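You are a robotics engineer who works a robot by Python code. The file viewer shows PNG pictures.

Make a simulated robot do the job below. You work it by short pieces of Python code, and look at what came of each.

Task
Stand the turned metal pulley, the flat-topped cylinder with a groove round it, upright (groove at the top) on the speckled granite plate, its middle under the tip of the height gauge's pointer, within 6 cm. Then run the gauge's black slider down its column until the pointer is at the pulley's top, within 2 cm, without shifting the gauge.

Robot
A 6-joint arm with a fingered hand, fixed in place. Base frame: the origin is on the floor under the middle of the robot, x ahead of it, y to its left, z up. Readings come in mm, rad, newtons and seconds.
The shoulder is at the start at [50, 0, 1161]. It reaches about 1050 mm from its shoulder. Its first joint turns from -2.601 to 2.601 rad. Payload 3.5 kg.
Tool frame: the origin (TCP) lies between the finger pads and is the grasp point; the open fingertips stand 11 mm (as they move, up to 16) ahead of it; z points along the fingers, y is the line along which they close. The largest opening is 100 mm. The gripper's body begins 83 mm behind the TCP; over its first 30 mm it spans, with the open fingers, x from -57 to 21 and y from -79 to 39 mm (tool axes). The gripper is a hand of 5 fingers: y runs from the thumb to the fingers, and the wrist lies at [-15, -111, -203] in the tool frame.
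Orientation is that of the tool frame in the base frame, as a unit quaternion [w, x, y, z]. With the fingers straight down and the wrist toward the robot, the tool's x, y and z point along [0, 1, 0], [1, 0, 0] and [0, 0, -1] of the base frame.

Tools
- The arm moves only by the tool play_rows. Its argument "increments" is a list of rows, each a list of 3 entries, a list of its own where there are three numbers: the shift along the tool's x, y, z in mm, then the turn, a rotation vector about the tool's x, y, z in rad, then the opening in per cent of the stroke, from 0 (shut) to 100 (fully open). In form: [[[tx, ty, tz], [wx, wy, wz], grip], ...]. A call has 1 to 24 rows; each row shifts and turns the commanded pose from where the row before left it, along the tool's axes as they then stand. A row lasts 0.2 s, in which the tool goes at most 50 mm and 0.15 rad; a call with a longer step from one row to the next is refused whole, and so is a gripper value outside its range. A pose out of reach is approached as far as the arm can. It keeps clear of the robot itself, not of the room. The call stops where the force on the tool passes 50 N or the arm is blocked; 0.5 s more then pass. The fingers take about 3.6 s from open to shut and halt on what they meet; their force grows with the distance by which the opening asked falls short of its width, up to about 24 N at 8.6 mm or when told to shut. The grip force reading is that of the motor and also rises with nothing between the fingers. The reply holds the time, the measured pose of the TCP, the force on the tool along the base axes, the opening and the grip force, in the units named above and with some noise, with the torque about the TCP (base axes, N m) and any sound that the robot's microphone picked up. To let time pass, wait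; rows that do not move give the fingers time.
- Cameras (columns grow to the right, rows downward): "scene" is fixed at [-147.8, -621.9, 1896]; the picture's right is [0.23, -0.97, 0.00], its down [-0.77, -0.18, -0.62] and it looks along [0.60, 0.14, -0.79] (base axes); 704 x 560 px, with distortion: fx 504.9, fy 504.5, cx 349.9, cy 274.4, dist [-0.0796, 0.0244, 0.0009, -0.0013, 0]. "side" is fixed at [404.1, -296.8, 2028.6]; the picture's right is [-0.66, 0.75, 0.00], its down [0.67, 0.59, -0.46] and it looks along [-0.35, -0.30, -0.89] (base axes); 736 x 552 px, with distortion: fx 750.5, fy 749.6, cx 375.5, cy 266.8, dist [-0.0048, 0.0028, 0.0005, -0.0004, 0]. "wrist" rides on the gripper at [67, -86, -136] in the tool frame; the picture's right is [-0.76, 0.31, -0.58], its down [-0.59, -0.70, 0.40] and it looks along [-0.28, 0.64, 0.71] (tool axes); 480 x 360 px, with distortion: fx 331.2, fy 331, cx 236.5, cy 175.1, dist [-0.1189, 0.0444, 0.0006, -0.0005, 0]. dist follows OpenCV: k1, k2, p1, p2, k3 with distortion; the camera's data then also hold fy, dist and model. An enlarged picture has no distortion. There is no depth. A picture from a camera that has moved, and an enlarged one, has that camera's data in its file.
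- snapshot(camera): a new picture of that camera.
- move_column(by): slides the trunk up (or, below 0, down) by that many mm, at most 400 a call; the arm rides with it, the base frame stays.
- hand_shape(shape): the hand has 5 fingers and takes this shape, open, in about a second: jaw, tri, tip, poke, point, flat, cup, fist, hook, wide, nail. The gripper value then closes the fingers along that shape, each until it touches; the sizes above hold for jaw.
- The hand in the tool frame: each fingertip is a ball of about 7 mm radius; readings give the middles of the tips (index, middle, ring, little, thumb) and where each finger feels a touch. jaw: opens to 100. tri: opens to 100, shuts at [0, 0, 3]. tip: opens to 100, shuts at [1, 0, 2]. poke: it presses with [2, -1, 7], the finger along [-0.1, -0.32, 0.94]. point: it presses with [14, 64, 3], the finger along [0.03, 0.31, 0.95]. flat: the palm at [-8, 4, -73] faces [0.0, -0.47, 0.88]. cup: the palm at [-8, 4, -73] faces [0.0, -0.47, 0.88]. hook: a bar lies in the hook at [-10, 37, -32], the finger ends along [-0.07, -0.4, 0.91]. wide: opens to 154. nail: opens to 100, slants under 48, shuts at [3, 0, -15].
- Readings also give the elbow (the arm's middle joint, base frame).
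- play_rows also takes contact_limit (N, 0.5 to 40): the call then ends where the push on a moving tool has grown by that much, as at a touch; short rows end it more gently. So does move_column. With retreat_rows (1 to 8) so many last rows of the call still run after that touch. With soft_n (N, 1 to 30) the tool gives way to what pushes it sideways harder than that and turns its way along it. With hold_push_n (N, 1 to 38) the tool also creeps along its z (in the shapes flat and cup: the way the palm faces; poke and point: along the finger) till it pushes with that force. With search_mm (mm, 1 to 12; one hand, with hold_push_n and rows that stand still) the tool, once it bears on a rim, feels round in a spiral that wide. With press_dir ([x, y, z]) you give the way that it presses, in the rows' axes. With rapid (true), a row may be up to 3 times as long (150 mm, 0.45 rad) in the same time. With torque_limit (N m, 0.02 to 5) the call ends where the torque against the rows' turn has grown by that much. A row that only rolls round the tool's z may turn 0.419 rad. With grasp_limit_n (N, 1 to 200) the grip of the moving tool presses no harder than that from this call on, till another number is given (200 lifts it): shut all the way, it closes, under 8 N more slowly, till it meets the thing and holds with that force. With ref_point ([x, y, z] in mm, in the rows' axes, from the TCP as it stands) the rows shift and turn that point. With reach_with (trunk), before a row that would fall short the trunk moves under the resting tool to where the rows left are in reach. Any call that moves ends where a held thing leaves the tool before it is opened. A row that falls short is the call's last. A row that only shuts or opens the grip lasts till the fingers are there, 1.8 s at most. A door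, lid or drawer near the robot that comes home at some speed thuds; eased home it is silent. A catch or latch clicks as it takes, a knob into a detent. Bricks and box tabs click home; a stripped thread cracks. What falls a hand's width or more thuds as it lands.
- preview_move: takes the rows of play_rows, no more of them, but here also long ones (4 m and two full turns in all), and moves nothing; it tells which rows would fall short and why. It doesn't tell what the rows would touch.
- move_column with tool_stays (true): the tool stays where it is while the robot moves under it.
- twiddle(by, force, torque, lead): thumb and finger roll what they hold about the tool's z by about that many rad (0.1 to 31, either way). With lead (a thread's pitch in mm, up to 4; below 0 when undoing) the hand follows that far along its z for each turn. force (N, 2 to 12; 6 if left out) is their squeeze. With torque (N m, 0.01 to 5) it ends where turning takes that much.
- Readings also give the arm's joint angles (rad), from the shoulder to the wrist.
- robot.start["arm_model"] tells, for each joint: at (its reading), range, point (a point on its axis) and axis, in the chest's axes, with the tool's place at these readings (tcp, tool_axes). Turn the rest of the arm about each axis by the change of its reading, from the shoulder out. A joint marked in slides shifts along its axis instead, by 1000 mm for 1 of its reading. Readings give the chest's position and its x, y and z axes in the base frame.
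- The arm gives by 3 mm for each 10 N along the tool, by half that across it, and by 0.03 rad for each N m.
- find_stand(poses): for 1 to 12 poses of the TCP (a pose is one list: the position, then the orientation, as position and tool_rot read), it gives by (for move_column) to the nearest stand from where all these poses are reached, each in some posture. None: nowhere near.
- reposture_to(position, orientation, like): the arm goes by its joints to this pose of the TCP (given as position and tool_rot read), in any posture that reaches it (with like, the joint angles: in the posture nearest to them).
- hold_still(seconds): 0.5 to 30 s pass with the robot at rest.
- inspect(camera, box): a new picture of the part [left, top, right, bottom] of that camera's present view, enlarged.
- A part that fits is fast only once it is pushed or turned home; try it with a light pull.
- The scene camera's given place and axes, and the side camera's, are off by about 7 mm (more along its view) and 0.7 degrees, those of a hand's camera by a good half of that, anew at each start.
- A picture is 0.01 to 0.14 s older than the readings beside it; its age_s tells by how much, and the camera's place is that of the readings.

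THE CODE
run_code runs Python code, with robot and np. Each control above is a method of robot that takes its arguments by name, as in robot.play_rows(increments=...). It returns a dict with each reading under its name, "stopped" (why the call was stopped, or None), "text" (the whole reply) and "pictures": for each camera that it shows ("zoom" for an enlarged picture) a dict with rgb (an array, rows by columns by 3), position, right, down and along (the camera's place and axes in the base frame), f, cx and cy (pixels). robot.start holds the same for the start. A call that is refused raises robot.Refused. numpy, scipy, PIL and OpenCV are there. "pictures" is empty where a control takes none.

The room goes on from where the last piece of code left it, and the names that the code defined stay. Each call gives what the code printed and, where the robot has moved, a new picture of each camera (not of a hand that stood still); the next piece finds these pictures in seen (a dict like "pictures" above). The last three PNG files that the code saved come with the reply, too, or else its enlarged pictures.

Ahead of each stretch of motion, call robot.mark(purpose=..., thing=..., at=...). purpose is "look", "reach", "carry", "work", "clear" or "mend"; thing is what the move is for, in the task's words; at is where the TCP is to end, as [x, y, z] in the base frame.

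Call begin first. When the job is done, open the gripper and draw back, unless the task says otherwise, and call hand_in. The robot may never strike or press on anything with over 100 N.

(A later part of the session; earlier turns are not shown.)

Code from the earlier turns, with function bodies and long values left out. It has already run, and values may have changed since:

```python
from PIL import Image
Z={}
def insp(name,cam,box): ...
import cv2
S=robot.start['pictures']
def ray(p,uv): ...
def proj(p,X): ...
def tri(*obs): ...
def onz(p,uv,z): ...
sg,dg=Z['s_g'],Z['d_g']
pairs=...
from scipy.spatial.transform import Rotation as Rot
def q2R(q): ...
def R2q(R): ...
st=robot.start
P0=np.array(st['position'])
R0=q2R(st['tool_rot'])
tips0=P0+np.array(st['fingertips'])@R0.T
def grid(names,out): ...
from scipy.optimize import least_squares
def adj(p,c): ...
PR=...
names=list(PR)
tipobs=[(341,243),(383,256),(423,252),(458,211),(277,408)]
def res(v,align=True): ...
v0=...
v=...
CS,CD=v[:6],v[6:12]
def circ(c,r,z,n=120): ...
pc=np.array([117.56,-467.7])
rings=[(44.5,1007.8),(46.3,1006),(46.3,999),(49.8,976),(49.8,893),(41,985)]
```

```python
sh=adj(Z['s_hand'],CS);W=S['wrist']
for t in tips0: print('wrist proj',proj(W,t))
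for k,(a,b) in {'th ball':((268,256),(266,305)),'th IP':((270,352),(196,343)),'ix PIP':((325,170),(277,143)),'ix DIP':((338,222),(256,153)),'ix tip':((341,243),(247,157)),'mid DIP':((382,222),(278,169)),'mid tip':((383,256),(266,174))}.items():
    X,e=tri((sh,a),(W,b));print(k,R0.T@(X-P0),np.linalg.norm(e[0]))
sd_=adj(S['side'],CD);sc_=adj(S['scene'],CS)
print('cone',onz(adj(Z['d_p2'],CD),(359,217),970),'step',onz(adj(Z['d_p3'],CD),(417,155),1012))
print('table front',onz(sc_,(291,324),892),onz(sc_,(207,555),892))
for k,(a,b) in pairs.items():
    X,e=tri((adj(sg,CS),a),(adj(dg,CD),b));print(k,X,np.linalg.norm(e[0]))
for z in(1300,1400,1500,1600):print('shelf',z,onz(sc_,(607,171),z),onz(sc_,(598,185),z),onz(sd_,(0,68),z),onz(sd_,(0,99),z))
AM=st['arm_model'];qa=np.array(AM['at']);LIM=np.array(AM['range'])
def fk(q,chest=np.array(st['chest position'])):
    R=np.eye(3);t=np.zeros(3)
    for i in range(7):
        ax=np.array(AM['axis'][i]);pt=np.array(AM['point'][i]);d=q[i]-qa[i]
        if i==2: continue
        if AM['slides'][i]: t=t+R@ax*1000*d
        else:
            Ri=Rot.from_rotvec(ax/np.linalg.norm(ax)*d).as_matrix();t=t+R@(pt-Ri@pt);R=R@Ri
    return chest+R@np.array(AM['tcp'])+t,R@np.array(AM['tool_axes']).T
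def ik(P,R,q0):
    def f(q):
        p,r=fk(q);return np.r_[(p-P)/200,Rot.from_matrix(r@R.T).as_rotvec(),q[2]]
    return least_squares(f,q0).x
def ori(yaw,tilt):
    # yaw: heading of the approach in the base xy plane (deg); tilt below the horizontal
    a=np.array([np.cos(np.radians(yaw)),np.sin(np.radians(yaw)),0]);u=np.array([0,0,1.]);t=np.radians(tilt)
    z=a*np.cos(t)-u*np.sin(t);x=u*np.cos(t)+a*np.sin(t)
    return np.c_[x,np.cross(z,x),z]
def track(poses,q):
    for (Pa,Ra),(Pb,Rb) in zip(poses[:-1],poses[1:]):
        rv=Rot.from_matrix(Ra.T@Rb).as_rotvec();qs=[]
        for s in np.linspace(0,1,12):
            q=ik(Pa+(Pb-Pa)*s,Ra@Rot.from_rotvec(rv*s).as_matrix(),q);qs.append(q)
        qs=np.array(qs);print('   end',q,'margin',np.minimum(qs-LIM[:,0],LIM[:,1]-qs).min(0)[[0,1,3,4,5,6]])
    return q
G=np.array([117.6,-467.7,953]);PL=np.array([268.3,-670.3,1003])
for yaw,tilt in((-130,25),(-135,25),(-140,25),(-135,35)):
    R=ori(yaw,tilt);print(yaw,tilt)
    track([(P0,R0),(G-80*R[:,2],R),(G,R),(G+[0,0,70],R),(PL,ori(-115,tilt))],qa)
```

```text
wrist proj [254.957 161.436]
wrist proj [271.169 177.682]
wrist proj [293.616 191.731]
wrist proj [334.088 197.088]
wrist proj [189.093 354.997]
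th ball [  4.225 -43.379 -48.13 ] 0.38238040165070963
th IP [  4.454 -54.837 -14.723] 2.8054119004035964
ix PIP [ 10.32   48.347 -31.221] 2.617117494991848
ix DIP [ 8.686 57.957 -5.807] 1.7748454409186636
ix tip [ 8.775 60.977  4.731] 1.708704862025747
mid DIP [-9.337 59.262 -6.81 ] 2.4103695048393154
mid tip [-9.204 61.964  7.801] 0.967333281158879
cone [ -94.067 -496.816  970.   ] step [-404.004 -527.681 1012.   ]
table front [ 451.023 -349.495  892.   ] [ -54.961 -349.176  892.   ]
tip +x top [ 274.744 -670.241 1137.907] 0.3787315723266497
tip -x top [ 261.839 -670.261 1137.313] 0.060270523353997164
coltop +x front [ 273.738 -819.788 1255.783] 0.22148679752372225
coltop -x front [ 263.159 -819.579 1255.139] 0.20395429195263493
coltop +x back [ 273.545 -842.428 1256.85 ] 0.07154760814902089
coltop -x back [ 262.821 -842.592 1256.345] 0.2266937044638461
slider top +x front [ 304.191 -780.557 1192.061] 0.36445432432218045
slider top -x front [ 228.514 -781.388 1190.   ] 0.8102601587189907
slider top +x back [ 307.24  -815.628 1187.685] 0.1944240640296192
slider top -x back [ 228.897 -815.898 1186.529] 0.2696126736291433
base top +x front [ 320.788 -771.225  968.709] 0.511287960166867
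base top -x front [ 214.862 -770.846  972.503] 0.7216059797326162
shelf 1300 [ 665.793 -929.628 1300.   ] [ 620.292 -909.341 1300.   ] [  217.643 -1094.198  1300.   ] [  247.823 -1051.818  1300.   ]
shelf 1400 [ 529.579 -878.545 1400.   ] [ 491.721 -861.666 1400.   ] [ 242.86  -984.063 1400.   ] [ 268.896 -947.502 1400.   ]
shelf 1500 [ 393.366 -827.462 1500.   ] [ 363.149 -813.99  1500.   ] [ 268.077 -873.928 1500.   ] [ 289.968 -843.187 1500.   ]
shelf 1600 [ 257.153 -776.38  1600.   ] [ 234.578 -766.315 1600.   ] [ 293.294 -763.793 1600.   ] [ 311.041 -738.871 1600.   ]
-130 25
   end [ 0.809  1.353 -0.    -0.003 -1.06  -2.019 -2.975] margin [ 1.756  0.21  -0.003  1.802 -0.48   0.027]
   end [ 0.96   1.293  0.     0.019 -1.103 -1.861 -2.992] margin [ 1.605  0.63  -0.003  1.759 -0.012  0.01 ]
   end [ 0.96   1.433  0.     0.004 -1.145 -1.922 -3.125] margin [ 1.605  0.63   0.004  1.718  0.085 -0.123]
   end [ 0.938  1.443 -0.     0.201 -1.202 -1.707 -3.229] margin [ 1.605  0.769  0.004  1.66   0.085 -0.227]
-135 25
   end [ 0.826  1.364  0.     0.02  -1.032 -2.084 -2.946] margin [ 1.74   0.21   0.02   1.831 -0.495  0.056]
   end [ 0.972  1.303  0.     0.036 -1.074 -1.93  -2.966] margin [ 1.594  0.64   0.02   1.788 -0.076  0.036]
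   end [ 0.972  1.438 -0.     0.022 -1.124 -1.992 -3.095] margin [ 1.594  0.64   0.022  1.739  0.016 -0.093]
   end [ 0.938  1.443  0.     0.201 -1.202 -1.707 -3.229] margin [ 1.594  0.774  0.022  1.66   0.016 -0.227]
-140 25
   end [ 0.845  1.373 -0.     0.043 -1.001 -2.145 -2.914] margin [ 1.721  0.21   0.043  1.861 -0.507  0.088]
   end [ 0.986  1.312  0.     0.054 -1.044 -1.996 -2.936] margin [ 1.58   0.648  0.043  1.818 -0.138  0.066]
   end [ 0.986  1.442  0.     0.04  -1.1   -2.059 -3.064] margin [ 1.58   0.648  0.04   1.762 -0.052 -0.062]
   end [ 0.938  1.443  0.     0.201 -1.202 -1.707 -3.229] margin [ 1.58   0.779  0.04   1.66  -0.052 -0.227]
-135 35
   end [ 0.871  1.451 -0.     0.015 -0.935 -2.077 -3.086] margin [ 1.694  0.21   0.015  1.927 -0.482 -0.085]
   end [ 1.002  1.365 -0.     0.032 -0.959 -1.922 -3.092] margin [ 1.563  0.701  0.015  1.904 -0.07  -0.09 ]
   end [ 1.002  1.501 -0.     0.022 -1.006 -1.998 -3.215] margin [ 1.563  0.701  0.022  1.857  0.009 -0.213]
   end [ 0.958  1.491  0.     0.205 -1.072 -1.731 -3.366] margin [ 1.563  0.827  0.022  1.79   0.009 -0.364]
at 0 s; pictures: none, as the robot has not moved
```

```python
qf=np.array([0.96,1.3,0,0.02,2.04,1.86,0.15])
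def marg(q): return np.minimum(q-LIM[:,0],LIM[:,1]-q)[[3,4,5,6]]
up=np.array([0,0,1.])
for dz in(0,50):
  for tilt in(15,20):
    for yaw in(-128,-131,-134):
        R=ori(yaw,tilt);a=R[:,2].copy();a[2]=0;a/=np.linalg.norm(a)
        out=[]
        for P in(G-20*a+110*up,G-20*a+110*up-30*R[:,1],G-30*a+40*up,G,G+60*up):
            q=ik(P-dz*up,R,qf);m=marg(q);out.append('%4.0f/%5.2f'%(m[0]*1000,m[2]))
        print(dz,tilt,yaw,out)
R=ori(-130,18)
for P in(G+[40,0,120],G+[110,-10,130],G+[150,30,130]):
    q1=ik(P,R,qf);print(P,q1)
    for s in np.linspace(0,1,11):
        p,r=fk(qa+(q1-qa)*s);d=(P-P0)/np.linalg.norm(P-P0);e=(p-P0)-d*((p-P0)@d)
        print('   ',round(s,1),p.round(),round(np.linalg.norm(e)),(p+r@[0,-90,-10]).round(),(p+r@[-20,90,-10]).round())
```

```text
0 15 -128 [' -11/ 0.05', '  18/ 0.03', '   1/ 0.07', '  20/ 0.15', '   3/ 0.12']
0 15 -131 ['   1/ 0.00', '  30/-0.01', '  13/ 0.03', '  31/ 0.11', '  14/ 0.07']
0 15 -134 ['  13/-0.04', '  43/-0.05', '  25/-0.01', '  41/ 0.07', '  25/ 0.03']
0 20 -128 [' -12/ 0.05', '  17/ 0.03', '  -3/ 0.08', '  15/ 0.17', '  -0/ 0.12']
0 20 -131 ['  -0/ 0.00', '  29/-0.01', '   9/ 0.04', '  26/ 0.12', '  11/ 0.08']
0 20 -134 ['  12/-0.04', '  42/-0.05', '  22/-0.00', '  37/ 0.08', '  22/ 0.04']
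50 15 -128 ['  -2/ 0.08', '  26/ 0.06', '  16/ 0.11', '  39/ 0.19', '  16/ 0.15']
50 15 -131 ['  10/ 0.04', '  39/ 0.02', '  29/ 0.07', '  49/ 0.14', '  27/ 0.10']
50 15 -134 ['  22/-0.01', '  51/-0.02', '  40/ 0.02', '  60/ 0.10', '  38/ 0.06']
50 20 -128 ['  -5/ 0.08', '  24/ 0.07', '  11/ 0.12', '  33/ 0.20', '  12/ 0.16']
50 20 -131 ['   7/ 0.04', '  36/ 0.03', '  23/ 0.08', '  43/ 0.16', '  23/ 0.12']
50 20 -134 ['  19/-0.00', '  48/-0.01', '  35/ 0.04', '  54/ 0.12', '  34/ 0.07']
[ 157.6 -467.7 1073. ] [ 0.881  1.491 -0.     0.024  1.889  2.018  0.022]
    0.0 [ 642. -374. 1410.] 2 [ 552. -373. 1420.] [ 732. -394. 1420.]
    0.1 [ 703. -397. 1400.] 50 [ 615. -387. 1380.] [ 782. -428. 1438.]
    0.2 [ 737. -429. 1408.] 86 [ 663. -404. 1362.] [ 794. -474. 1465.]
    0.3 [ 739. -474. 1420.] 121 [ 690. -431. 1357.] [ 766. -533. 1485.]
    0.4 [ 706. -529. 1423.] 165 [ 688. -471. 1356.] [ 698. -599. 1483.]
    0.5 [ 640. -587. 1405.] 210 [ 657. -519. 1347.] [ 598. -657. 1449.]
    0.6 [ 547. -631. 1360.] 238 [ 597. -567. 1320.] [ 478. -689. 1381.]
    0.7 [ 439. -648. 1292.] 235 [ 514. -601. 1273.] [ 352. -681. 1290.]
    0.8 [ 329. -627. 1211.] 192 [ 418. -608. 1209.] [ 238. -625. 1192.]
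    0.9 [ 231. -564. 1132.] 110 [ 320. -581. 1139.] [ 150. -525. 1109.]
    1.0 [ 158. -468. 1073.] 0 [ 233. -518. 1076.] [  99. -398. 1057.]
[ 227.6 -477.7 1083. ] [0.795 1.516 0.    0.078 1.896 2.107 0.025]
    0.0 [ 642. -374. 1410.] 2 [ 552. -373. 1420.] [ 732. -394. 1420.]
    0.1 [ 710. -395. 1407.] 53 [ 623. -385. 1385.] [ 789. -425. 1445.]
    0.2 [ 752. -425. 1420.] 89 [ 679. -400. 1373.] [ 808. -469. 1479.]
    0.3 [ 760. -468. 1437.] 124 [ 712. -426. 1373.] [ 786. -527. 1504.]
    0.4 [ 733. -524. 1444.] 168 [ 717. -465. 1376.] [ 724. -593. 1505.]
    0.5 [ 673. -582. 1427.] 211 [ 692. -515. 1369.] [ 631. -652. 1470.]
    0.6 [ 588. -628. 1381.] 239 [ 639. -564. 1342.] [ 518. -686. 1400.]
    0.7 [ 488. -648. 1310.] 234 [ 563. -601. 1293.] [ 401. -681. 1306.]
    0.8 [ 386. -629. 1225.] 190 [ 474. -611. 1225.] [ 295. -627. 1205.]
    0.9 [ 295. -570. 1143.] 108 [ 384. -587. 1151.] [ 214. -531. 1119.]
    1.0 [ 228. -478. 1083.] 0 [ 303. -528. 1086.] [ 169. -408. 1067.]
[ 267.6 -437.7 1083. ] [ 0.694  1.516 -0.     0.08   1.924  2.203  0.065]
    0.0 [ 642. -374. 1410.] 2 [ 552. -373. 1420.] [ 732. -394. 1420.]
    0.1 [ 716. -389. 1408.] 53 [ 629. -380. 1386.] [ 794. -419. 1448.]
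    0.2 [ 762. -412. 1424.] 83 [ 690. -388. 1376.] [ 818. -456. 1484.]
    0.3 [ 774. -450. 1444.] 109 [ 727. -408. 1379.] [ 799. -509. 1511.]
    0.4 [ 751. -501. 1451.] 146 [ 736. -442. 1383.] [ 741. -572. 1510.]
    0.5 [ 695. -556. 1432.] 189 [ 714. -488. 1376.] [ 652. -628. 1472.]
    0.6 [ 614. -600. 1383.] 220 [ 665. -535. 1347.] [ 544. -660. 1397.]
    0.7 [ 518. -617. 1307.] 221 [ 594. -569. 1295.] [ 432. -651. 1298.]
    0.8 [ 420. -595. 1220.] 182 [ 509. -576. 1224.] [ 331. -594. 1196.]
    0.9 [ 333. -532. 1139.] 105 [ 421. -549. 1149.] [ 253. -493. 1113.]
    1.0 [ 268. -438. 1083.] 0 [ 343. -488. 1086.] [ 209. -368. 1067.]
at 0 s; pictures: none, as the robot has not moved
```

```python
CH=np.array(st['chest position'])+[0,0,50]
def ik(P,R,q0,ch=None):
    ch=CH if ch is None else ch
    def f(q):
        p,r=fk(q,ch);return np.r_[(p-P)/200,Rot.from_matrix(r@R.T).as_rotvec(),q[2]]
    return least_squares(f,q0).x
RG=ori(-130.5,18);aG=RG[:,2].copy();aG[2]=0;aG/=np.linalg.norm(aG)
PRE=G-14*aG+130*up-8*RG[:,1]
qpre=ik(PRE,RG,qf);print(PRE,qpre,marg(qpre))
print(robot.find_stand(poses=[list(map(float,P))+R2q(RG) for P in(PRE,G-14*aG+50*up,G,G+65*up)]+[list(map(float,PL))+R2q(ori(-120,18))])['text'])
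for q1 in([0.68,1.70,0,0.05,1.7,1.35,0.0],[0.62,1.70,0,0.04,1.7,1.1,0.0],[0.72,1.66,0,0.03,1.8,1.55,0.0]):
    q1=np.array(q1);P1,R1=fk(q1,CH);Ps=fk(qa,CH)[0];d=(P1-Ps)/np.linalg.norm(P1-Ps);print(q1)
    for s in np.linspace(0,1,6):
        p,r=fk(qa+(q1-qa)*s,CH);e=(p-Ps)-d*((p-Ps)@d);print('   ',p.round(),round(np.linalg.norm(e)))
    for s in np.linspace(0.2,1,5):
        p,r=fk(q1+(qpre-q1)*s,CH);print('     ',p.round(),(p+r@[0,-90,-10]).round(),(p+r@[-52,80,-25]).round())
```

```text
[ 132.776 -462.25  1083.   ] [0.915 1.406 0.    0.011 1.918 1.967 0.1  ] [0.011 0.945 0.04  2.902]
by: 0.0
[0.68 1.7  0.   0.05 1.7  1.35 0.  ]
    [ 642. -374. 1460.] 0
    [ 737. -385. 1466.] 71
    [ 752. -428. 1499.] 108
    [ 681. -504. 1495.] 139
    [ 547. -566. 1415.] 117
    [ 388. -552. 1278.] 0
      [ 333. -552. 1229.] [ 421. -540. 1247.] [ 263. -524. 1165.]
      [ 278. -542. 1185.] [ 367. -547. 1201.] [ 213. -498. 1124.]
      [ 225. -523. 1145.] [ 312. -544. 1159.] [ 169. -464. 1090.]
      [ 177. -496. 1111.] [ 259. -533. 1120.] [ 130. -424. 1062.]
      [ 133. -462. 1083.] [ 207. -513. 1086.] [  98. -380. 1041.]
[0.62 1.7  0.   0.04 1.7  1.1  0.  ]
    [ 642. -374. 1460.] 0
    [ 735. -369. 1457.] 74
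    [ 761. -393. 1481.] 98
    [ 715. -453. 1479.] 109
    [ 609. -518. 1412.] 91
    [ 468. -532. 1287.] 0
      [ 396. -548. 1234.] [ 478. -515. 1252.] [ 323. -540. 1169.]
      [ 322. -547. 1187.] [ 410. -536. 1205.] [ 252. -517. 1124.]
      [ 252. -532. 1144.] [ 340. -542. 1160.] [ 190. -481. 1087.]
      [ 188. -502. 1110.] [ 272. -534. 1120.] [ 138. -434. 1059.]
      [ 133. -462. 1083.] [ 207. -513. 1086.] [  98. -380. 1041.]
[0.72 1.66 0.   0.03 1.8  1.55 0.  ]
    [ 642. -374. 1460.] 0
    [ 737. -392. 1467.] 68
    [ 740. -447. 1499.] 109
    [ 645. -534. 1480.] 155
    [ 485. -585. 1374.] 134
    [ 314. -532. 1223.] 0
      [ 275. -527. 1189.] [ 364. -534. 1208.] [ 213. -481. 1129.]
      [ 237. -517. 1158.] [ 324. -536. 1174.] [ 180. -460. 1102.]
      [ 200. -503. 1130.] [ 285. -533. 1142.] [ 150. -436. 1078.]
      [ 165. -484. 1105.] [ 246. -526. 1113.] [ 122. -409. 1058.]
      [ 133. -462. 1083.] [ 207. -513. 1086.] [  98. -380. 1041.]
at 0 s; pictures: scene, wrist, side
```

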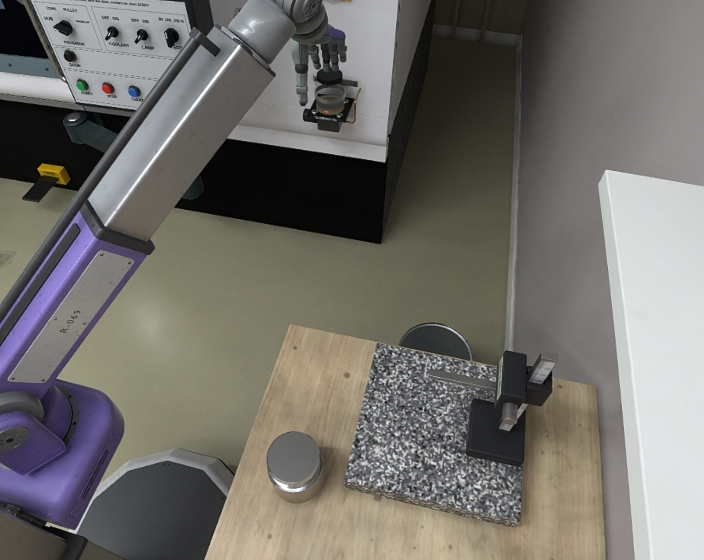

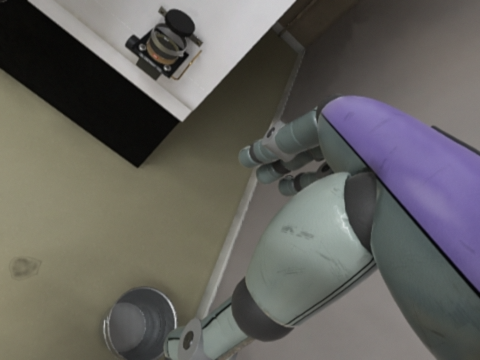

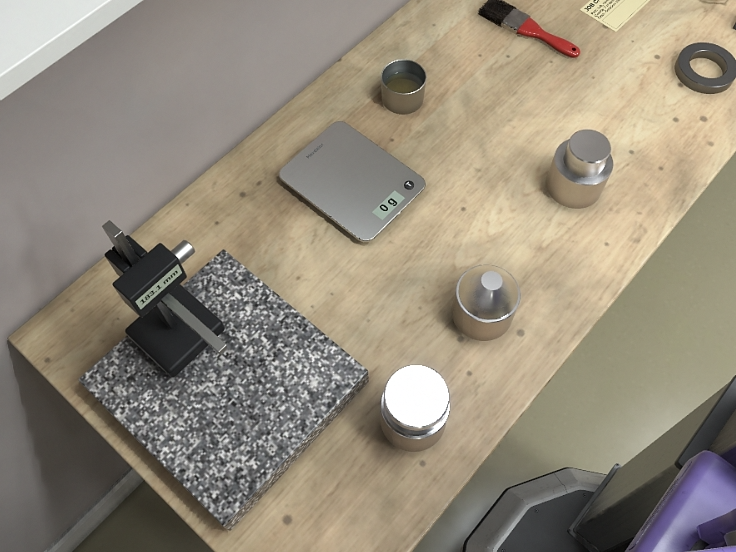

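```python
CH=np.array(st['chest position'])
last=dict(st)
def show(r):
    global last
    last=r
    print({k:v for k,v in r.items() if k not in('pictures','text','chest axes')})
    return r
def pose(r=None):
    r=r or last
    return np.array(r['position'],float),q2R(r['tool_rot'])
def rows_from(P,R,poses,grips):
    rows=[]
    if np.isscalar(grips):grips=[grips]*len(poses)
    for (Pn,Rn),g in zip(poses,grips):
        rows.append([[round(float(x),3) for x in R.T@(Pn-P)],[round(float(x),5) for x in Rot.from_matrix(R.T@Rn).as_rotvec()],float(g)])
        P,R=Pn,Rn
    return rows
RG=ori(-131,18);aG=RG[:,2].copy();aG[2]=0;aG/=np.linalg.norm(aG)
PRE=G-10*aG+120*up-6*RG[:,1]
qpre=ik(PRE,RG,qf);print(PRE,qpre,marg(qpre))
q1=np.array([0.72,1.74,0,0.035,1.76,1.58,-0.08]);P1,R1=fk(q1);print(P1)
robot.mark(purpose='reach',thing='the turned metal pulley',at=[float(x) for x in PRE])
show(robot.hand_shape(shape='wide'))
show(robot.reposture_to(position=[float(x) for x in P1],orientation=R2q(R1),like=[float(x) for x in q1]))
P,R=pose();qn=ik(P,R,q1)
if last['stopped'] is None and np.abs(np.array(last['joint angles'])-q1).max()<0.25:
    ss=[0.14,0.3,0.46,0.62,0.76,0.88,0.96,1.0]
    poses=[fk(qn+(qpre-qn)*s) for s in ss];poses[-1]=(PRE,RG)
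    rows=rows_from(P,R,poses,92)
    pv=robot.preview_move(increments=rows);print(pv['text'])
```

```text
[ 128.689 -464.089 1073.   ] [0.925 1.488 0.    0.007 1.884 1.992 0.016] [0.007 0.978 0.015 2.986]
[ 309.356 -530.56  1223.295]
{'stopped': None, 'clock': 0.9, 'position': [642.6, -372.8, 1407.5], 'tool_rot': [0.0, 0.707, 0.707, 0.0], 'ft_force': [0.8, 0.1, -1.0], 'torque': [0.02, -0.01, 0.05], 'opening': 151.3, 'grasp_force': 0.1, 'shape': 'wide', 'fingertips': [[6.4, 80.7, -18.0], [-11.1, 81.8, -12.3], [-27.8, 81.0, -15.6], [-45.7, 72.7, -37.6], [-1.1, -83.7, -13.0]], 'joint angles': [0.679, 2.203, 0.0, 0.284, 0.389, -1.665, -0.534], 'elbow': [469.8, -335.7, 1553.4], 'trunk travel left (down, up)': [-656.0, 54.0], 'chest position': [0.8, -0.8, 1161.2]}
{'stopped': None, 'clock': 4.8, 'position': [309.7, -530.7, 1222.2], 'tool_rot': [-0.441, -0.458, 0.582, -0.507], 'ft_force': [-0.8, -1.7, -0.1], 'torque': [-0.01, -0.03, -0.02], 'opening': 153.4, 'grasp_force': 0.1, 'shape': 'wide', 'fingertips': [[6.5, 82.6, -20.4], [-10.5, 83.7, -15.7], [-28.0, 84.2, -20.0], [-47.2, 75.6, -41.7], [-1.0, -85.1, -13.6]], 'joint angles': [0.723, 1.742, 0.0, 0.035, 1.761, 1.578, -0.079], 'elbow': [356.4, -269.1, 1230.1], 'trunk travel left (down, up)': [-656.0, 54.0], 'chest position': [0.4, -0.8, 1161.2]}
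every row is in reach
fingertips at the last pose, as now bent (base frame): [[77.0, -396.0, 1086.0], [77.0, -395.0, 1069.0], [83.0, -388.0, 1054.0], [106.0, -373.0, 1043.0], [201.0, -510.0, 1079.0]]
at 5 s; pictures: scene, wrist, side
```

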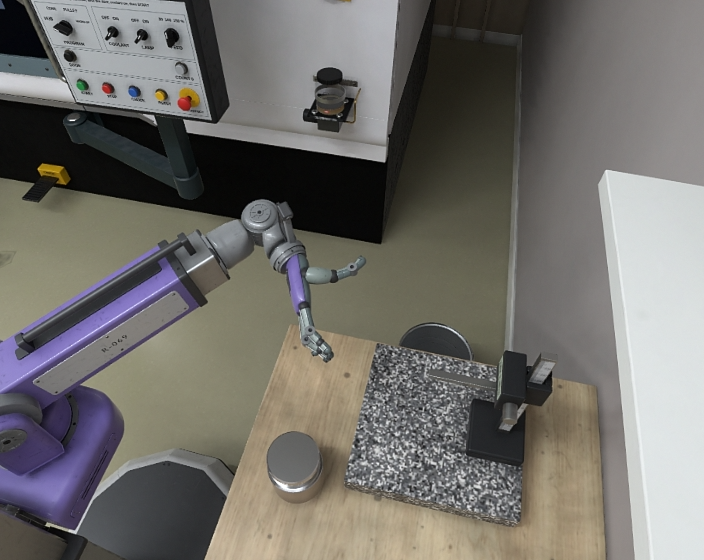

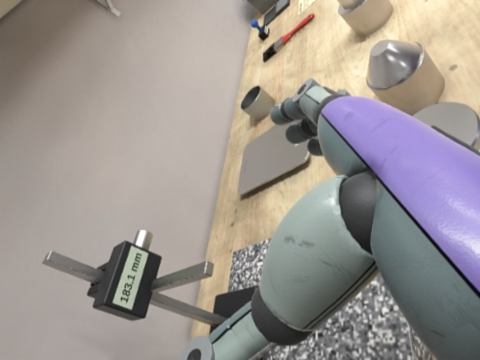

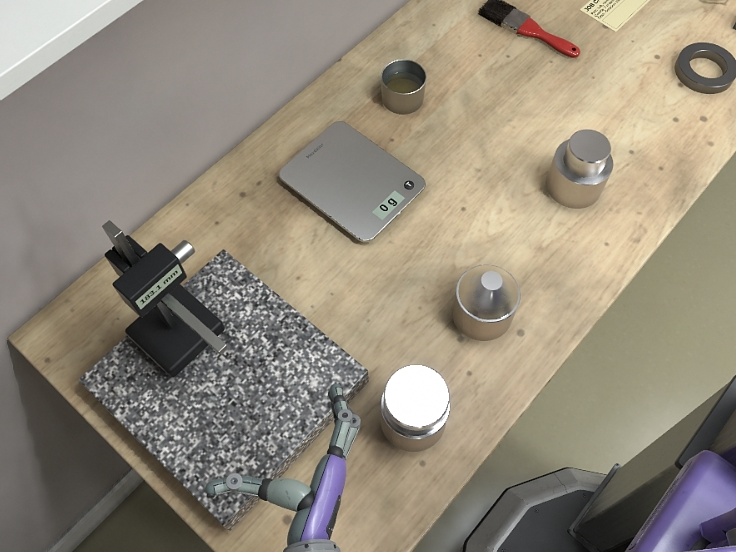

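```python
P,R=pose();tips1=P+np.array(last['fingertips'])@R.T;Pa1,Ra1=P,R
W1=seen['wrist']
for n,cam,box,c in(('s_h1','scene',[270,240,400,370],CS),('d_h1','side',[195,375,385,520],CD)):
    p=adj(insp(n,cam,box),c);im=cv2.resize(p['rgb'],None,fx=2,fy=2,interpolation=cv2.INTER_CUBIC)
    for t in tips1:
        u=proj(p,t);print(u*2);rr=7*p['f']/((t-p['position'])@p['along'])
        cv2.circle(im,tuple(np.round(u*2+.5).astype(int).tolist()),int(2*rr),(255,0,0),1)
    Image.fromarray(im).save(n+'.png')
p=insp('w_g1','wrist',[30,200,240,350])
for n,x in zip(names,v[12:].reshape(-1,3)):print(n,proj(p,x))
```

```text
s_h1 {'position': array([-147.8, -621.9, 1896. ]), 'right': array([ 0.226, -0.974,  0.   ]), 'down': array([-0.768, -0.178, -0.615]), 'along': array([ 0.6  ,  0.139, -0.788]), 'f': 2177.9, 'cx': 416.2, 'cy': 148.9, 'age_s': 0.093, 'rgb': (563, 704, 3)}
[632.642 942.166]
[654.87  984.589]
[ 630.966 1008.893]
[536.097 963.59 ]
[931.635 182.959]
d_h1 {'position': array([ 404.1, -296.8, 2028.6]), 'right': array([-0.662,  0.75 ,  0.   ]), 'down': array([ 0.666,  0.588, -0.46 ]), 'along': array([-0.345, -0.305, -0.888]), 'f': 2845.7, 'cx': 692.1, 'cy': -410.7, 'age_s': 0.082, 'rgb': (550, 736, 3)}
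[1087.003  102.032]
[1068.54  134.67]
[1088.238  207.708]
[1142.823  394.159]
[157.939 845.064]
w_g1 {'position': array([ 386.4, -407.1, 1316. ]), 'right': array([-0.127,  0.659, -0.742]), 'down': array([ 0.782, -0.393, -0.484]), 'along': array([-0.61 , -0.641, -0.465]), 'f': 709.6, 'cx': 472.1, 'cy': -47.6, 'age_s': 0.085, 'rgb': (358, 480, 3)}
ptop [ 928.916 -124.038]
tipA [412.024 179.681]
tipB [418.088 152.746]
c1 [ 54.329 155.447]
c2 [ 65.557 136.305]
c3 [ 40.412 163.382]
c4 [ 51.238 144.597]
p1 [816.165   2.489]
p1b [856.511  37.59 ]
p2 [959.67  703.677]
p3 [471.37  126.102]
k1 [1103.998  500.868]
k2 [388.227 570.622]
tc [325.187 586.963]
k3 [437.849 382.923]
at 5 s; pictures: s_h1.png, d_h1.png, w_g1.png
```

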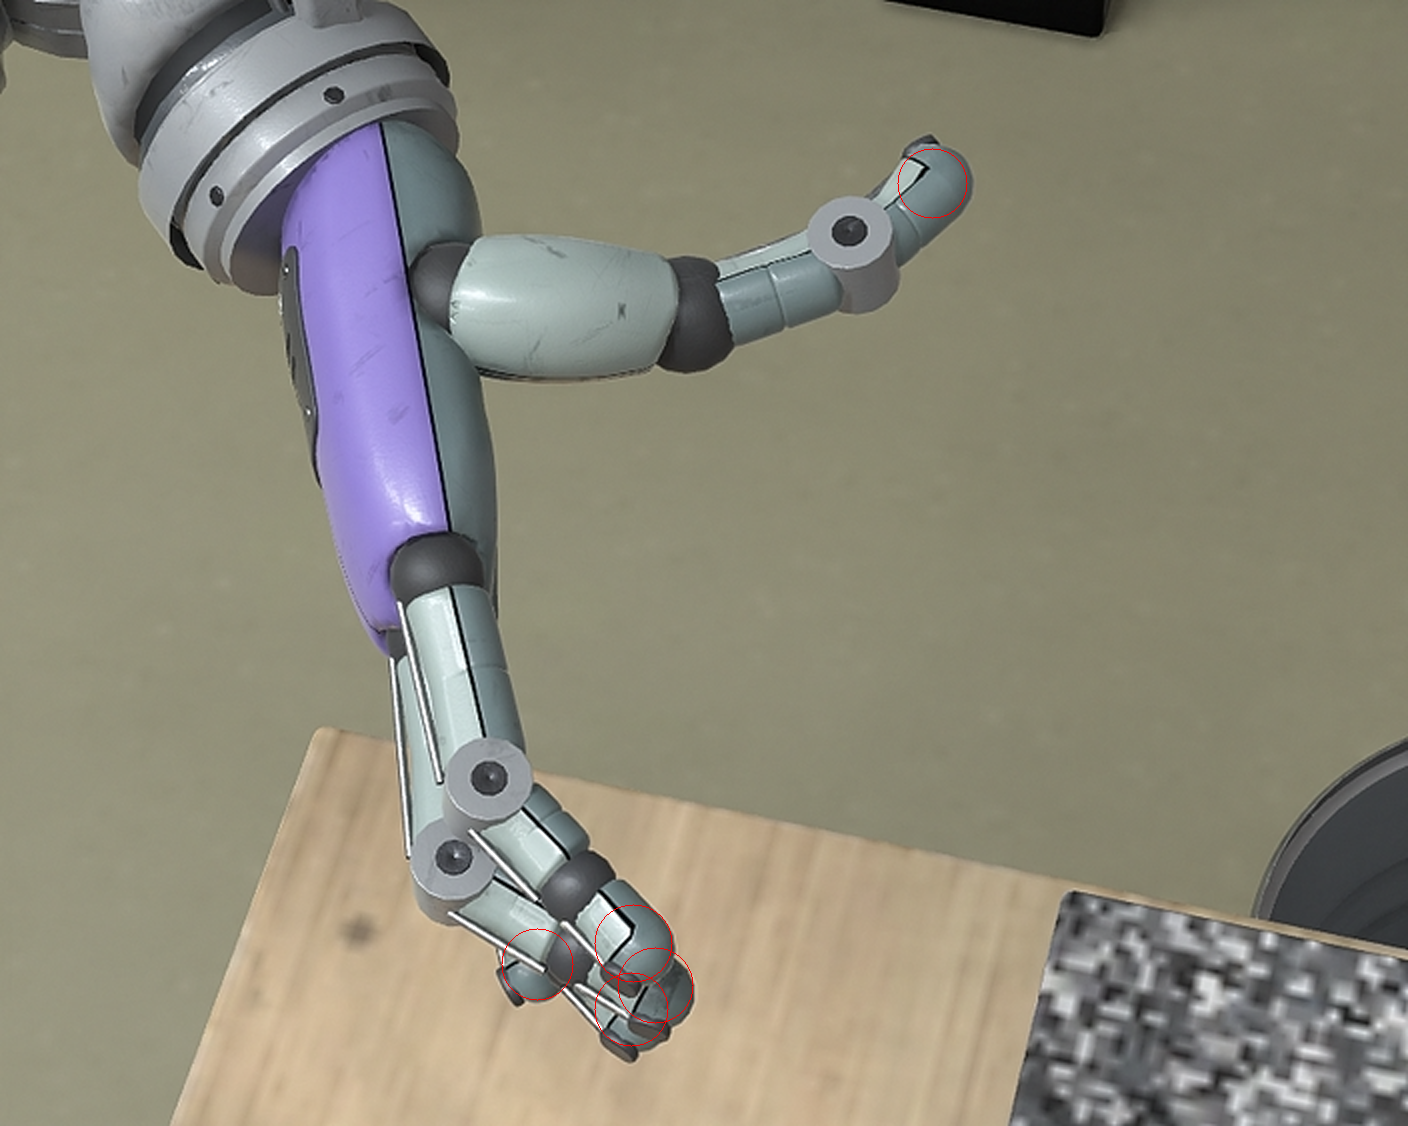

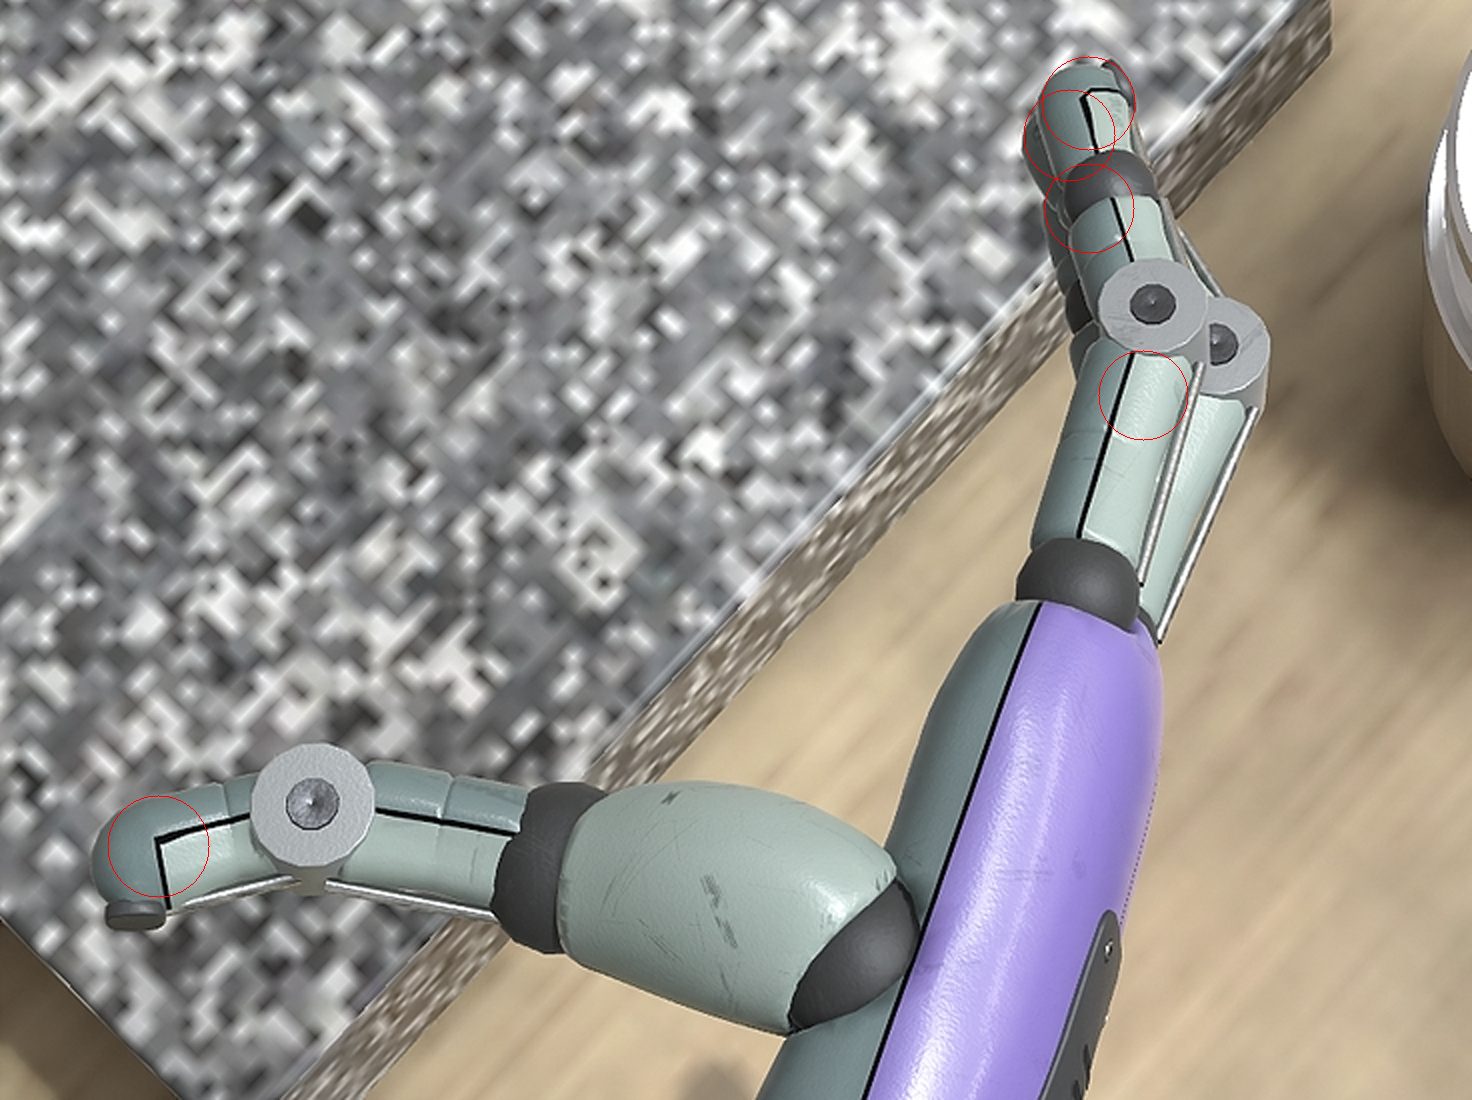

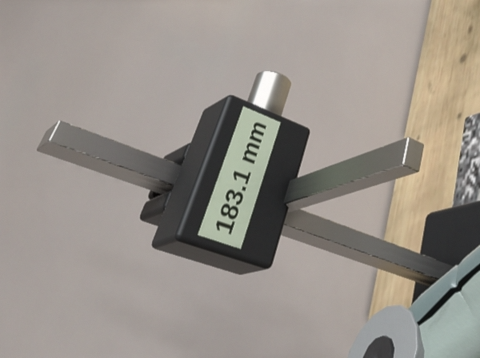

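```python
PR['ptop']=(('s_p',(343.7,235.3)),('d_p',(376,228.7)))
extra=[('s_h1',0,tips1[0],(637/2,941/2)),('s_h1',0,tips1[1],(656/2,989/2)),('s_h1',0,tips1[4],(935/2,182/2)),('s_h1',0,tips1[3],(536/2,967/2)),
       ('d_h1',1,tips1[0],(1086/2,110/2)),('d_h1',1,tips1[4],(148/2,854/2))]
wobs=[('tipA',(403,168)),('tipB',(409,140)),('c1',(47,142)),('c2',(58,121)),('c3',(36,151))]
def res2(w):
    r=list(res(w[:-6],True));cw=w[-6:];X=dict(zip(names,w[12:-6].reshape(-1,3)))
    for n,i,t,u in extra: r+=list((proj(adj(Z[n],w[6*i:6*i+6]),t)-u)/3.5)
    r+=list(cw[:3]/3)+list(cw[3:]/np.radians(.4))
    for n,u in wobs: r+=list((proj(adj(Z['w_g1'],cw),X[n])-u)/2)
    return np.array(r)
s=least_squares(res2,np.r_[v,np.zeros(6)],x_scale='jac');w=s.x
sd=np.sqrt(np.diag(np.linalg.inv(s.jac.T@s.jac)));print(s.cost,w[:12],w[-6:])
XX=dict(zip(names,w[12:-6].reshape(-1,3)))
for n,e in zip(names,sd[12:-6].reshape(-1,3)):print(' ',n,XX[n],e)
CS,CD,CW=w[:6],w[6:12],w[-6:]
print(tri((adj(Z['s_p'],CS),PR['ptop'][0][1]),(adj(Z['d_p'],CD),PR['ptop'][1][1])))
print(proj(adj(Z['s_p'],CS),XX['ptop']),proj(adj(Z['d_p'],CD),XX['ptop']))
a_,b_=adj(Z['s_h1'],CS),adj(Z['d_h1'],CD)
for k,(ua,ub) in {'ix MCP':((437,580),(1078,598)),'ix PIP top':((489,778),(1152,303)),'ix DIP':((579,885),(1110,196)),'th IP top':((849,230),(312,803)),'th ball':((690,315),(570,868)),'th base':((455,290),(845,950))}.items():
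    X,e=tri((a_,np.array(ua)/2),(b_,np.array(ub)/2));print(k,R.T@(X-P),np.linalg.norm(e[0]))
```

```text
11.139951598692145 [ 3.031 -2.954 -1.241 -0.006 -0.008  0.004 -3.867  4.263 -1.697 -0.004  0.002 -0.001] [ 1.437  0.961 -1.917  0.004  0.     0.005]
  ptop [ 116.983 -467.727 1011.194] [0.972 0.907 2.329]
  tipA [ 273.753 -669.586 1140.401] [0.88  1.041 1.73 ]
  tipB [ 260.667 -669.433 1140.21 ] [0.881 1.035 1.732]
  c1 [ 272.551 -818.36  1258.025] [0.903 1.248 1.575]
  c2 [ 261.748 -817.892 1257.903] [0.902 1.245 1.58 ]
  c3 [ 272.437 -841.209 1258.231] [0.925 1.314 1.613]
  c4 [ 261.677 -841.156 1258.338] [0.98  1.356 1.88 ]
  p1 [ 117.302 -559.018  946.052] [1.059 1.042 2.746]
  p1b [ 117.361 -558.911  896.031] [1.082 1.079 3.182]
  p2 [ 417.204 -559.069  945.818] [1.236 1.027 2.772]
  p3 [ 117.024 -879.114  946.035] [1.201 2.096 2.825]
  k1 [ 351.032 -508.542  896.03 ] [1.185 1.083 3.211]
  k2 [ 429.852 -968.449  896.329] [1.812 2.711 3.274]
  tc [  449.917 -1049.315   895.499] [1.968 3.12  3.288]
  k3 [ 308.691 -939.912  896.29 ] [1.497 2.537 3.268]
(array([ 116.986, -467.72 , 1011.195]), [array([-0.025,  0.041, -0.   ]), array([ 0.025, -0.041,  0.   ])])
[343.825 235.268] [376.114 228.718]
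ix MCP [  8.276  27.967 -76.604] 0.006461937193126901
ix PIP top [ 16.121  64.186 -53.807] 0.03947678947312557
ix DIP [  6.83   75.395 -33.452] 0.19963569317512384
th IP top [  6.392 -66.392 -25.668] 0.003921476686498257
th ball [ -6.355 -44.877 -51.569] 0.8051296425270773
th base [  9.603 -29.205 -92.371] 0.5468154880160672
at 5 s; pictures: none, as the robot has not moved
```

```python
PC=np.array([117.0,-467.7]);ZT=896.5;ZP=946.5;HP=119.
TIP=np.array([267.2,-669.5])
G=np.r_[PC,ZT+61]-3*aG
qG=ik(G,RG,qf);qm=ik(G-6*aG+95*up-4*RG[:,1],RG,qf);qm2=ik(G-8*aG+150*up-25*RG[:,1],ori(-129,16),qf)
def bez(c,s):
    c=[np.array(x,float) for x in c]
    while len(c)>1:c=[a+(b-a)*s for a,b in zip(c[:-1],c[1:])]
    return c[0]
def seg(a,b,r,n=6): return [np.r_[np.array(a)+(np.array(b)-a)*t,r] for t in np.linspace(0,1,n)]
HM=[]
for x,dz_ in((7,0),(-11,2),(-28,0),(-47,-15)):
    HM+=seg((x,-30,-115),(x,28,-77),14)+seg((x,28,-77),(x,62,-52+dz_/2),9)+seg((x,62,-52+dz_/2),(x,77,-13+dz_),8.5)
HM+=seg((10,-29,-92),(-6,-45,-52),15)+seg((-6,-45,-52),(-3,-64,-24),10)+seg((-3,-64,-24),(-1,-78,-9),9)
HM=np.array(HM)
def clear_cyl(P,R,c,ztop,r=50):
    X=P+HM[:,:3]@R.T;dr=np.linalg.norm(X[:,:2]-c,axis=1)-r;dz=X[:,2]-ztop
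    return (np.where((dr<0)&(dz<0),np.maximum(dr,dz),np.hypot(np.maximum(dr,0),np.maximum(dz,0)))-HM[:,3]).min()
def clear_box(P,R,lo,hi,H=None):
    H=HM if H is None else H
    X=P+H[:,:3]@R.T;d=np.maximum(np.maximum(np.array(lo)-X,X-np.array(hi)),0);return (np.linalg.norm(d,axis=1)-H[:,3]).min()
def resample(fn,steps,wrot=250):
    ss=np.linspace(0,1,400);ps=[fn(s) for s in ss]
    L=np.r_[0,np.cumsum([max(np.linalg.norm(b[0]-a[0]),wrot*np.linalg.norm(Rot.from_matrix(a[1].T@b[1]).as_rotvec())) for a,b in zip(ps[:-1],ps[1:])])]
    t=np.cumsum(steps)/np.sum(steps)*L[-1];print('length',L[-1])
    return [fn(float(np.interp(x,L,ss))) for x in t]
poses=resample(lambda s:fk(bez([qn,qm2,qm,qG],s)),[20,35,42,42,42,40,36,32,28,24,20,15,10,5])
q=qn
for p_,r_ in poses:
    q=ik(p_,r_,q);print(p_.round(1),marg(q)[[0,2]],round(clear_cyl(p_,r_,PC,ZT+HP),1),round(clear_box(p_,r_,[117,-879,896],[417,-559,946]),1),round(clear_box(p_,r_,[-900,-1050,800],[450,-349,896]),1))
rows=rows_from(P,R,poses,list(np.linspace(100,86,len(poses)).round(1)))
print(robot.preview_move(increments=rows)['text'])
```

```text
length 347.51812117836744
[ 295.7 -529.8 1211.3] [0.033 0.397] 146.2 211.9 250.5
[ 271.3 -526.8 1192.2] [0.031 0.341] 121.9 199.7 233.7
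[ 242.6 -520.9 1169.2] [0.027 0.276] 95.9 187.5 213.6
[ 214.9 -512.5 1145.6] [0.024 0.213] 73.8 178.6 193.3
[ 188.8 -502.2 1121. ] [0.02  0.155] 52.5 172.8 172.0
[ 166.3 -491.4 1095.7] [0.017 0.108] 30.2 149.4 149.7
[ 149.1 -482.1 1070.4] [0.016 0.078] 12.2 124.5 126.8
[ 137.3 -475.4 1045.4] [0.015 0.067] 5.4 101.2 103.5
[ 129.9 -471.3 1022. ] [0.016 0.07 ] 9.0 80.8 80.9
[ 125.5 -468.9 1001.3] [0.019 0.079] 11.5 64.4 60.6
[ 122.6 -467.4  983.8] [0.021 0.091] 8.8 52.7 43.3
[ 120.7 -466.4  970.7] [0.023 0.101] 7.1 46.0 30.1
[ 119.5 -465.8  961.9] [0.025 0.108] 6.1 42.9 21.3
[ 119.  -465.4  957.5] [0.025 0.111] 5.5 41.9 17.0
every row is in reach
fingertips at the last pose, as now bent (base frame): [[67.0, -398.0, 971.0], [67.0, -396.0, 954.0], [73.0, -389.0, 939.0], [97.0, -374.0, 927.0], [191.0, -511.0, 963.0]]
at 5 s; pictures: scene, wrist, side
```

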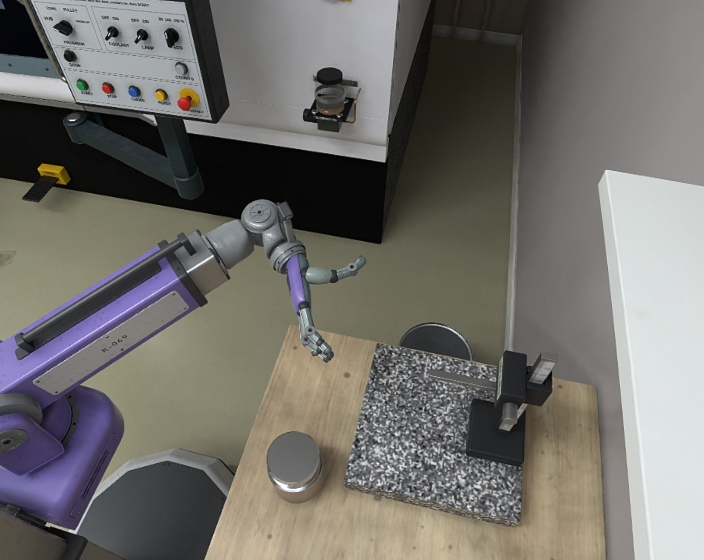

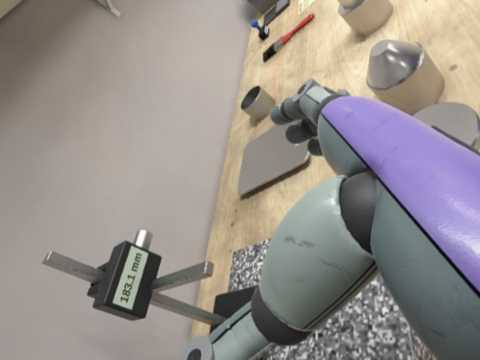

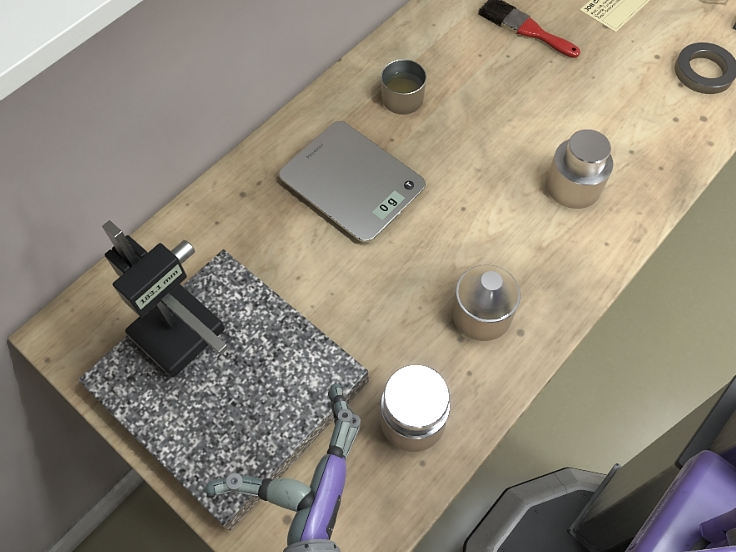

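```python
qm=ik(G-18*aG+90*up+2*RG[:,1],RG,qf);qm2=ik(G-12*aG+180*up+2*RG[:,1],ori(-130,16),qf)
poses=resample(lambda s:fk(bez([qn,qm2,qm,qG],s)),[20,35,42,42,42,40,36,32,28,24,20,15,10,5])
q=qn;cl=[];mg=[]
for p_,r_ in poses:
    q=ik(p_,r_,q);cl.append(clear_cyl(p_,r_,PC,ZT+HP));mg.append(marg(q)[[0,2]]);print(p_.round(1),mg[-1],round(cl[-1],1))
rows=rows_from(P,R,poses,[100]*7+list(np.linspace(97,82,7).round(1)))
pv=robot.preview_move(increments=rows)['text'];print(pv)
if pv.startswith('every row') and min(cl[:-4])>10:
    robot.mark(purpose='reach',thing='the turned metal pulley',at=[float(x) for x in G])
    show(robot.play_rows(increments=rows))
    insp('s_h2','scene',[215,370,385,520]);insp('d_h2','side',[300,340,500,520])
```

```text
length 356.55877428494927
[ 293.7 -528.3 1213.8] [0.032 0.395] 147.5
[ 266.3 -522.8 1198.4] [0.026 0.336] 126.2
[ 234.8 -513.8 1178.6] [0.019 0.265] 104.4
[ 205.4 -502.7 1156.8] [0.013 0.198] 85.1
[ 179.  -490.2 1132. ] [0.008 0.135] 63.7
[ 157.9 -478.6 1104.6] [0.005 0.088] 41.4
[ 143.6 -470.2 1076.4] [0.005 0.061] 25.7
[ 134.7 -465.5 1049. ] [0.007 0.053] 16.2
[ 129.3 -463.7 1024.1] [0.01  0.059] 15.9
[ 125.8 -463.5 1002.5] [0.014 0.072] 12.6
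[ 123.1 -464.   984.5] [0.018 0.086] 9.9
[ 121.1 -464.6  971. ] [0.022 0.098] 7.8
[ 119.7 -465.2  962. ] [0.024 0.107] 6.3
[ 119.  -465.4  957.5] [0.025 0.111] 5.5
every row is in reach
fingertips at the last pose, as now bent (base frame): [[67.0, -398.0, 971.0], [67.0, -396.0, 954.0], [73.0, -389.0, 939.0], [96.0, -374.0, 927.0], [191.0, -511.0, 963.0]]
{'stopped': None, 'clock': 8.0, 'position': [117.7, -467.3, 959.7], 'tool_rot': [-0.536, -0.336, 0.734, -0.245], 'ft_force': [0.7, 0.8, 0.2], 'torque': [-0.04, 0.03, -0.01], 'opening': 127.8, 'grasp_force': 14.4, 'shape': 'wide', 'fingertips': [[6.1, 67.5, -8.2], [-11.5, 71.2, -4.8], [-26.8, 71.8, -8.2], [-44.6, 65.2, -29.3], [-0.1, -69.0, -2.1]], 'joint angles': [0.946, 1.258, 0.0, 0.024, 1.957, 1.892, 0.239], 'elbow': [274.6, -312.4, 1038.8], "joints allow a turn about the tool's z of": [0.524, -0.873], 'trunk travel left (down, up)': [-656.0, 54.0], 'chest position': [-0.6, 0.3, 1161.4]}
s_h2 {'position': array([-147.8, -621.9, 1896. ]), 'right': array([ 0.226, -0.974,  0.   ]), 'down': array([-0.768, -0.178, -0.615]), 'along': array([ 0.6  ,  0.139, -0.788]), 'f': 1833.0, 'cx': 536.5, 'cy': -348.4, 'age_s': 0.073, 'rgb': (563, 704, 3)}
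d_h2 {'position': array([ 404.1, -296.8, 2028.6]), 'right': array([-0.662,  0.75 ,  0.   ]), 'down': array([ 0.666,  0.588, -0.46 ]), 'along': array([-0.345, -0.305, -0.888]), 'f': 2291.5, 'cx': 292.9, 'cy': -223.9, 'age_s': 0.095, 'rgb': (550, 736, 3)}
at 8 s; pictures: scene, wrist, side, s_h2.png, d_h2.png
```

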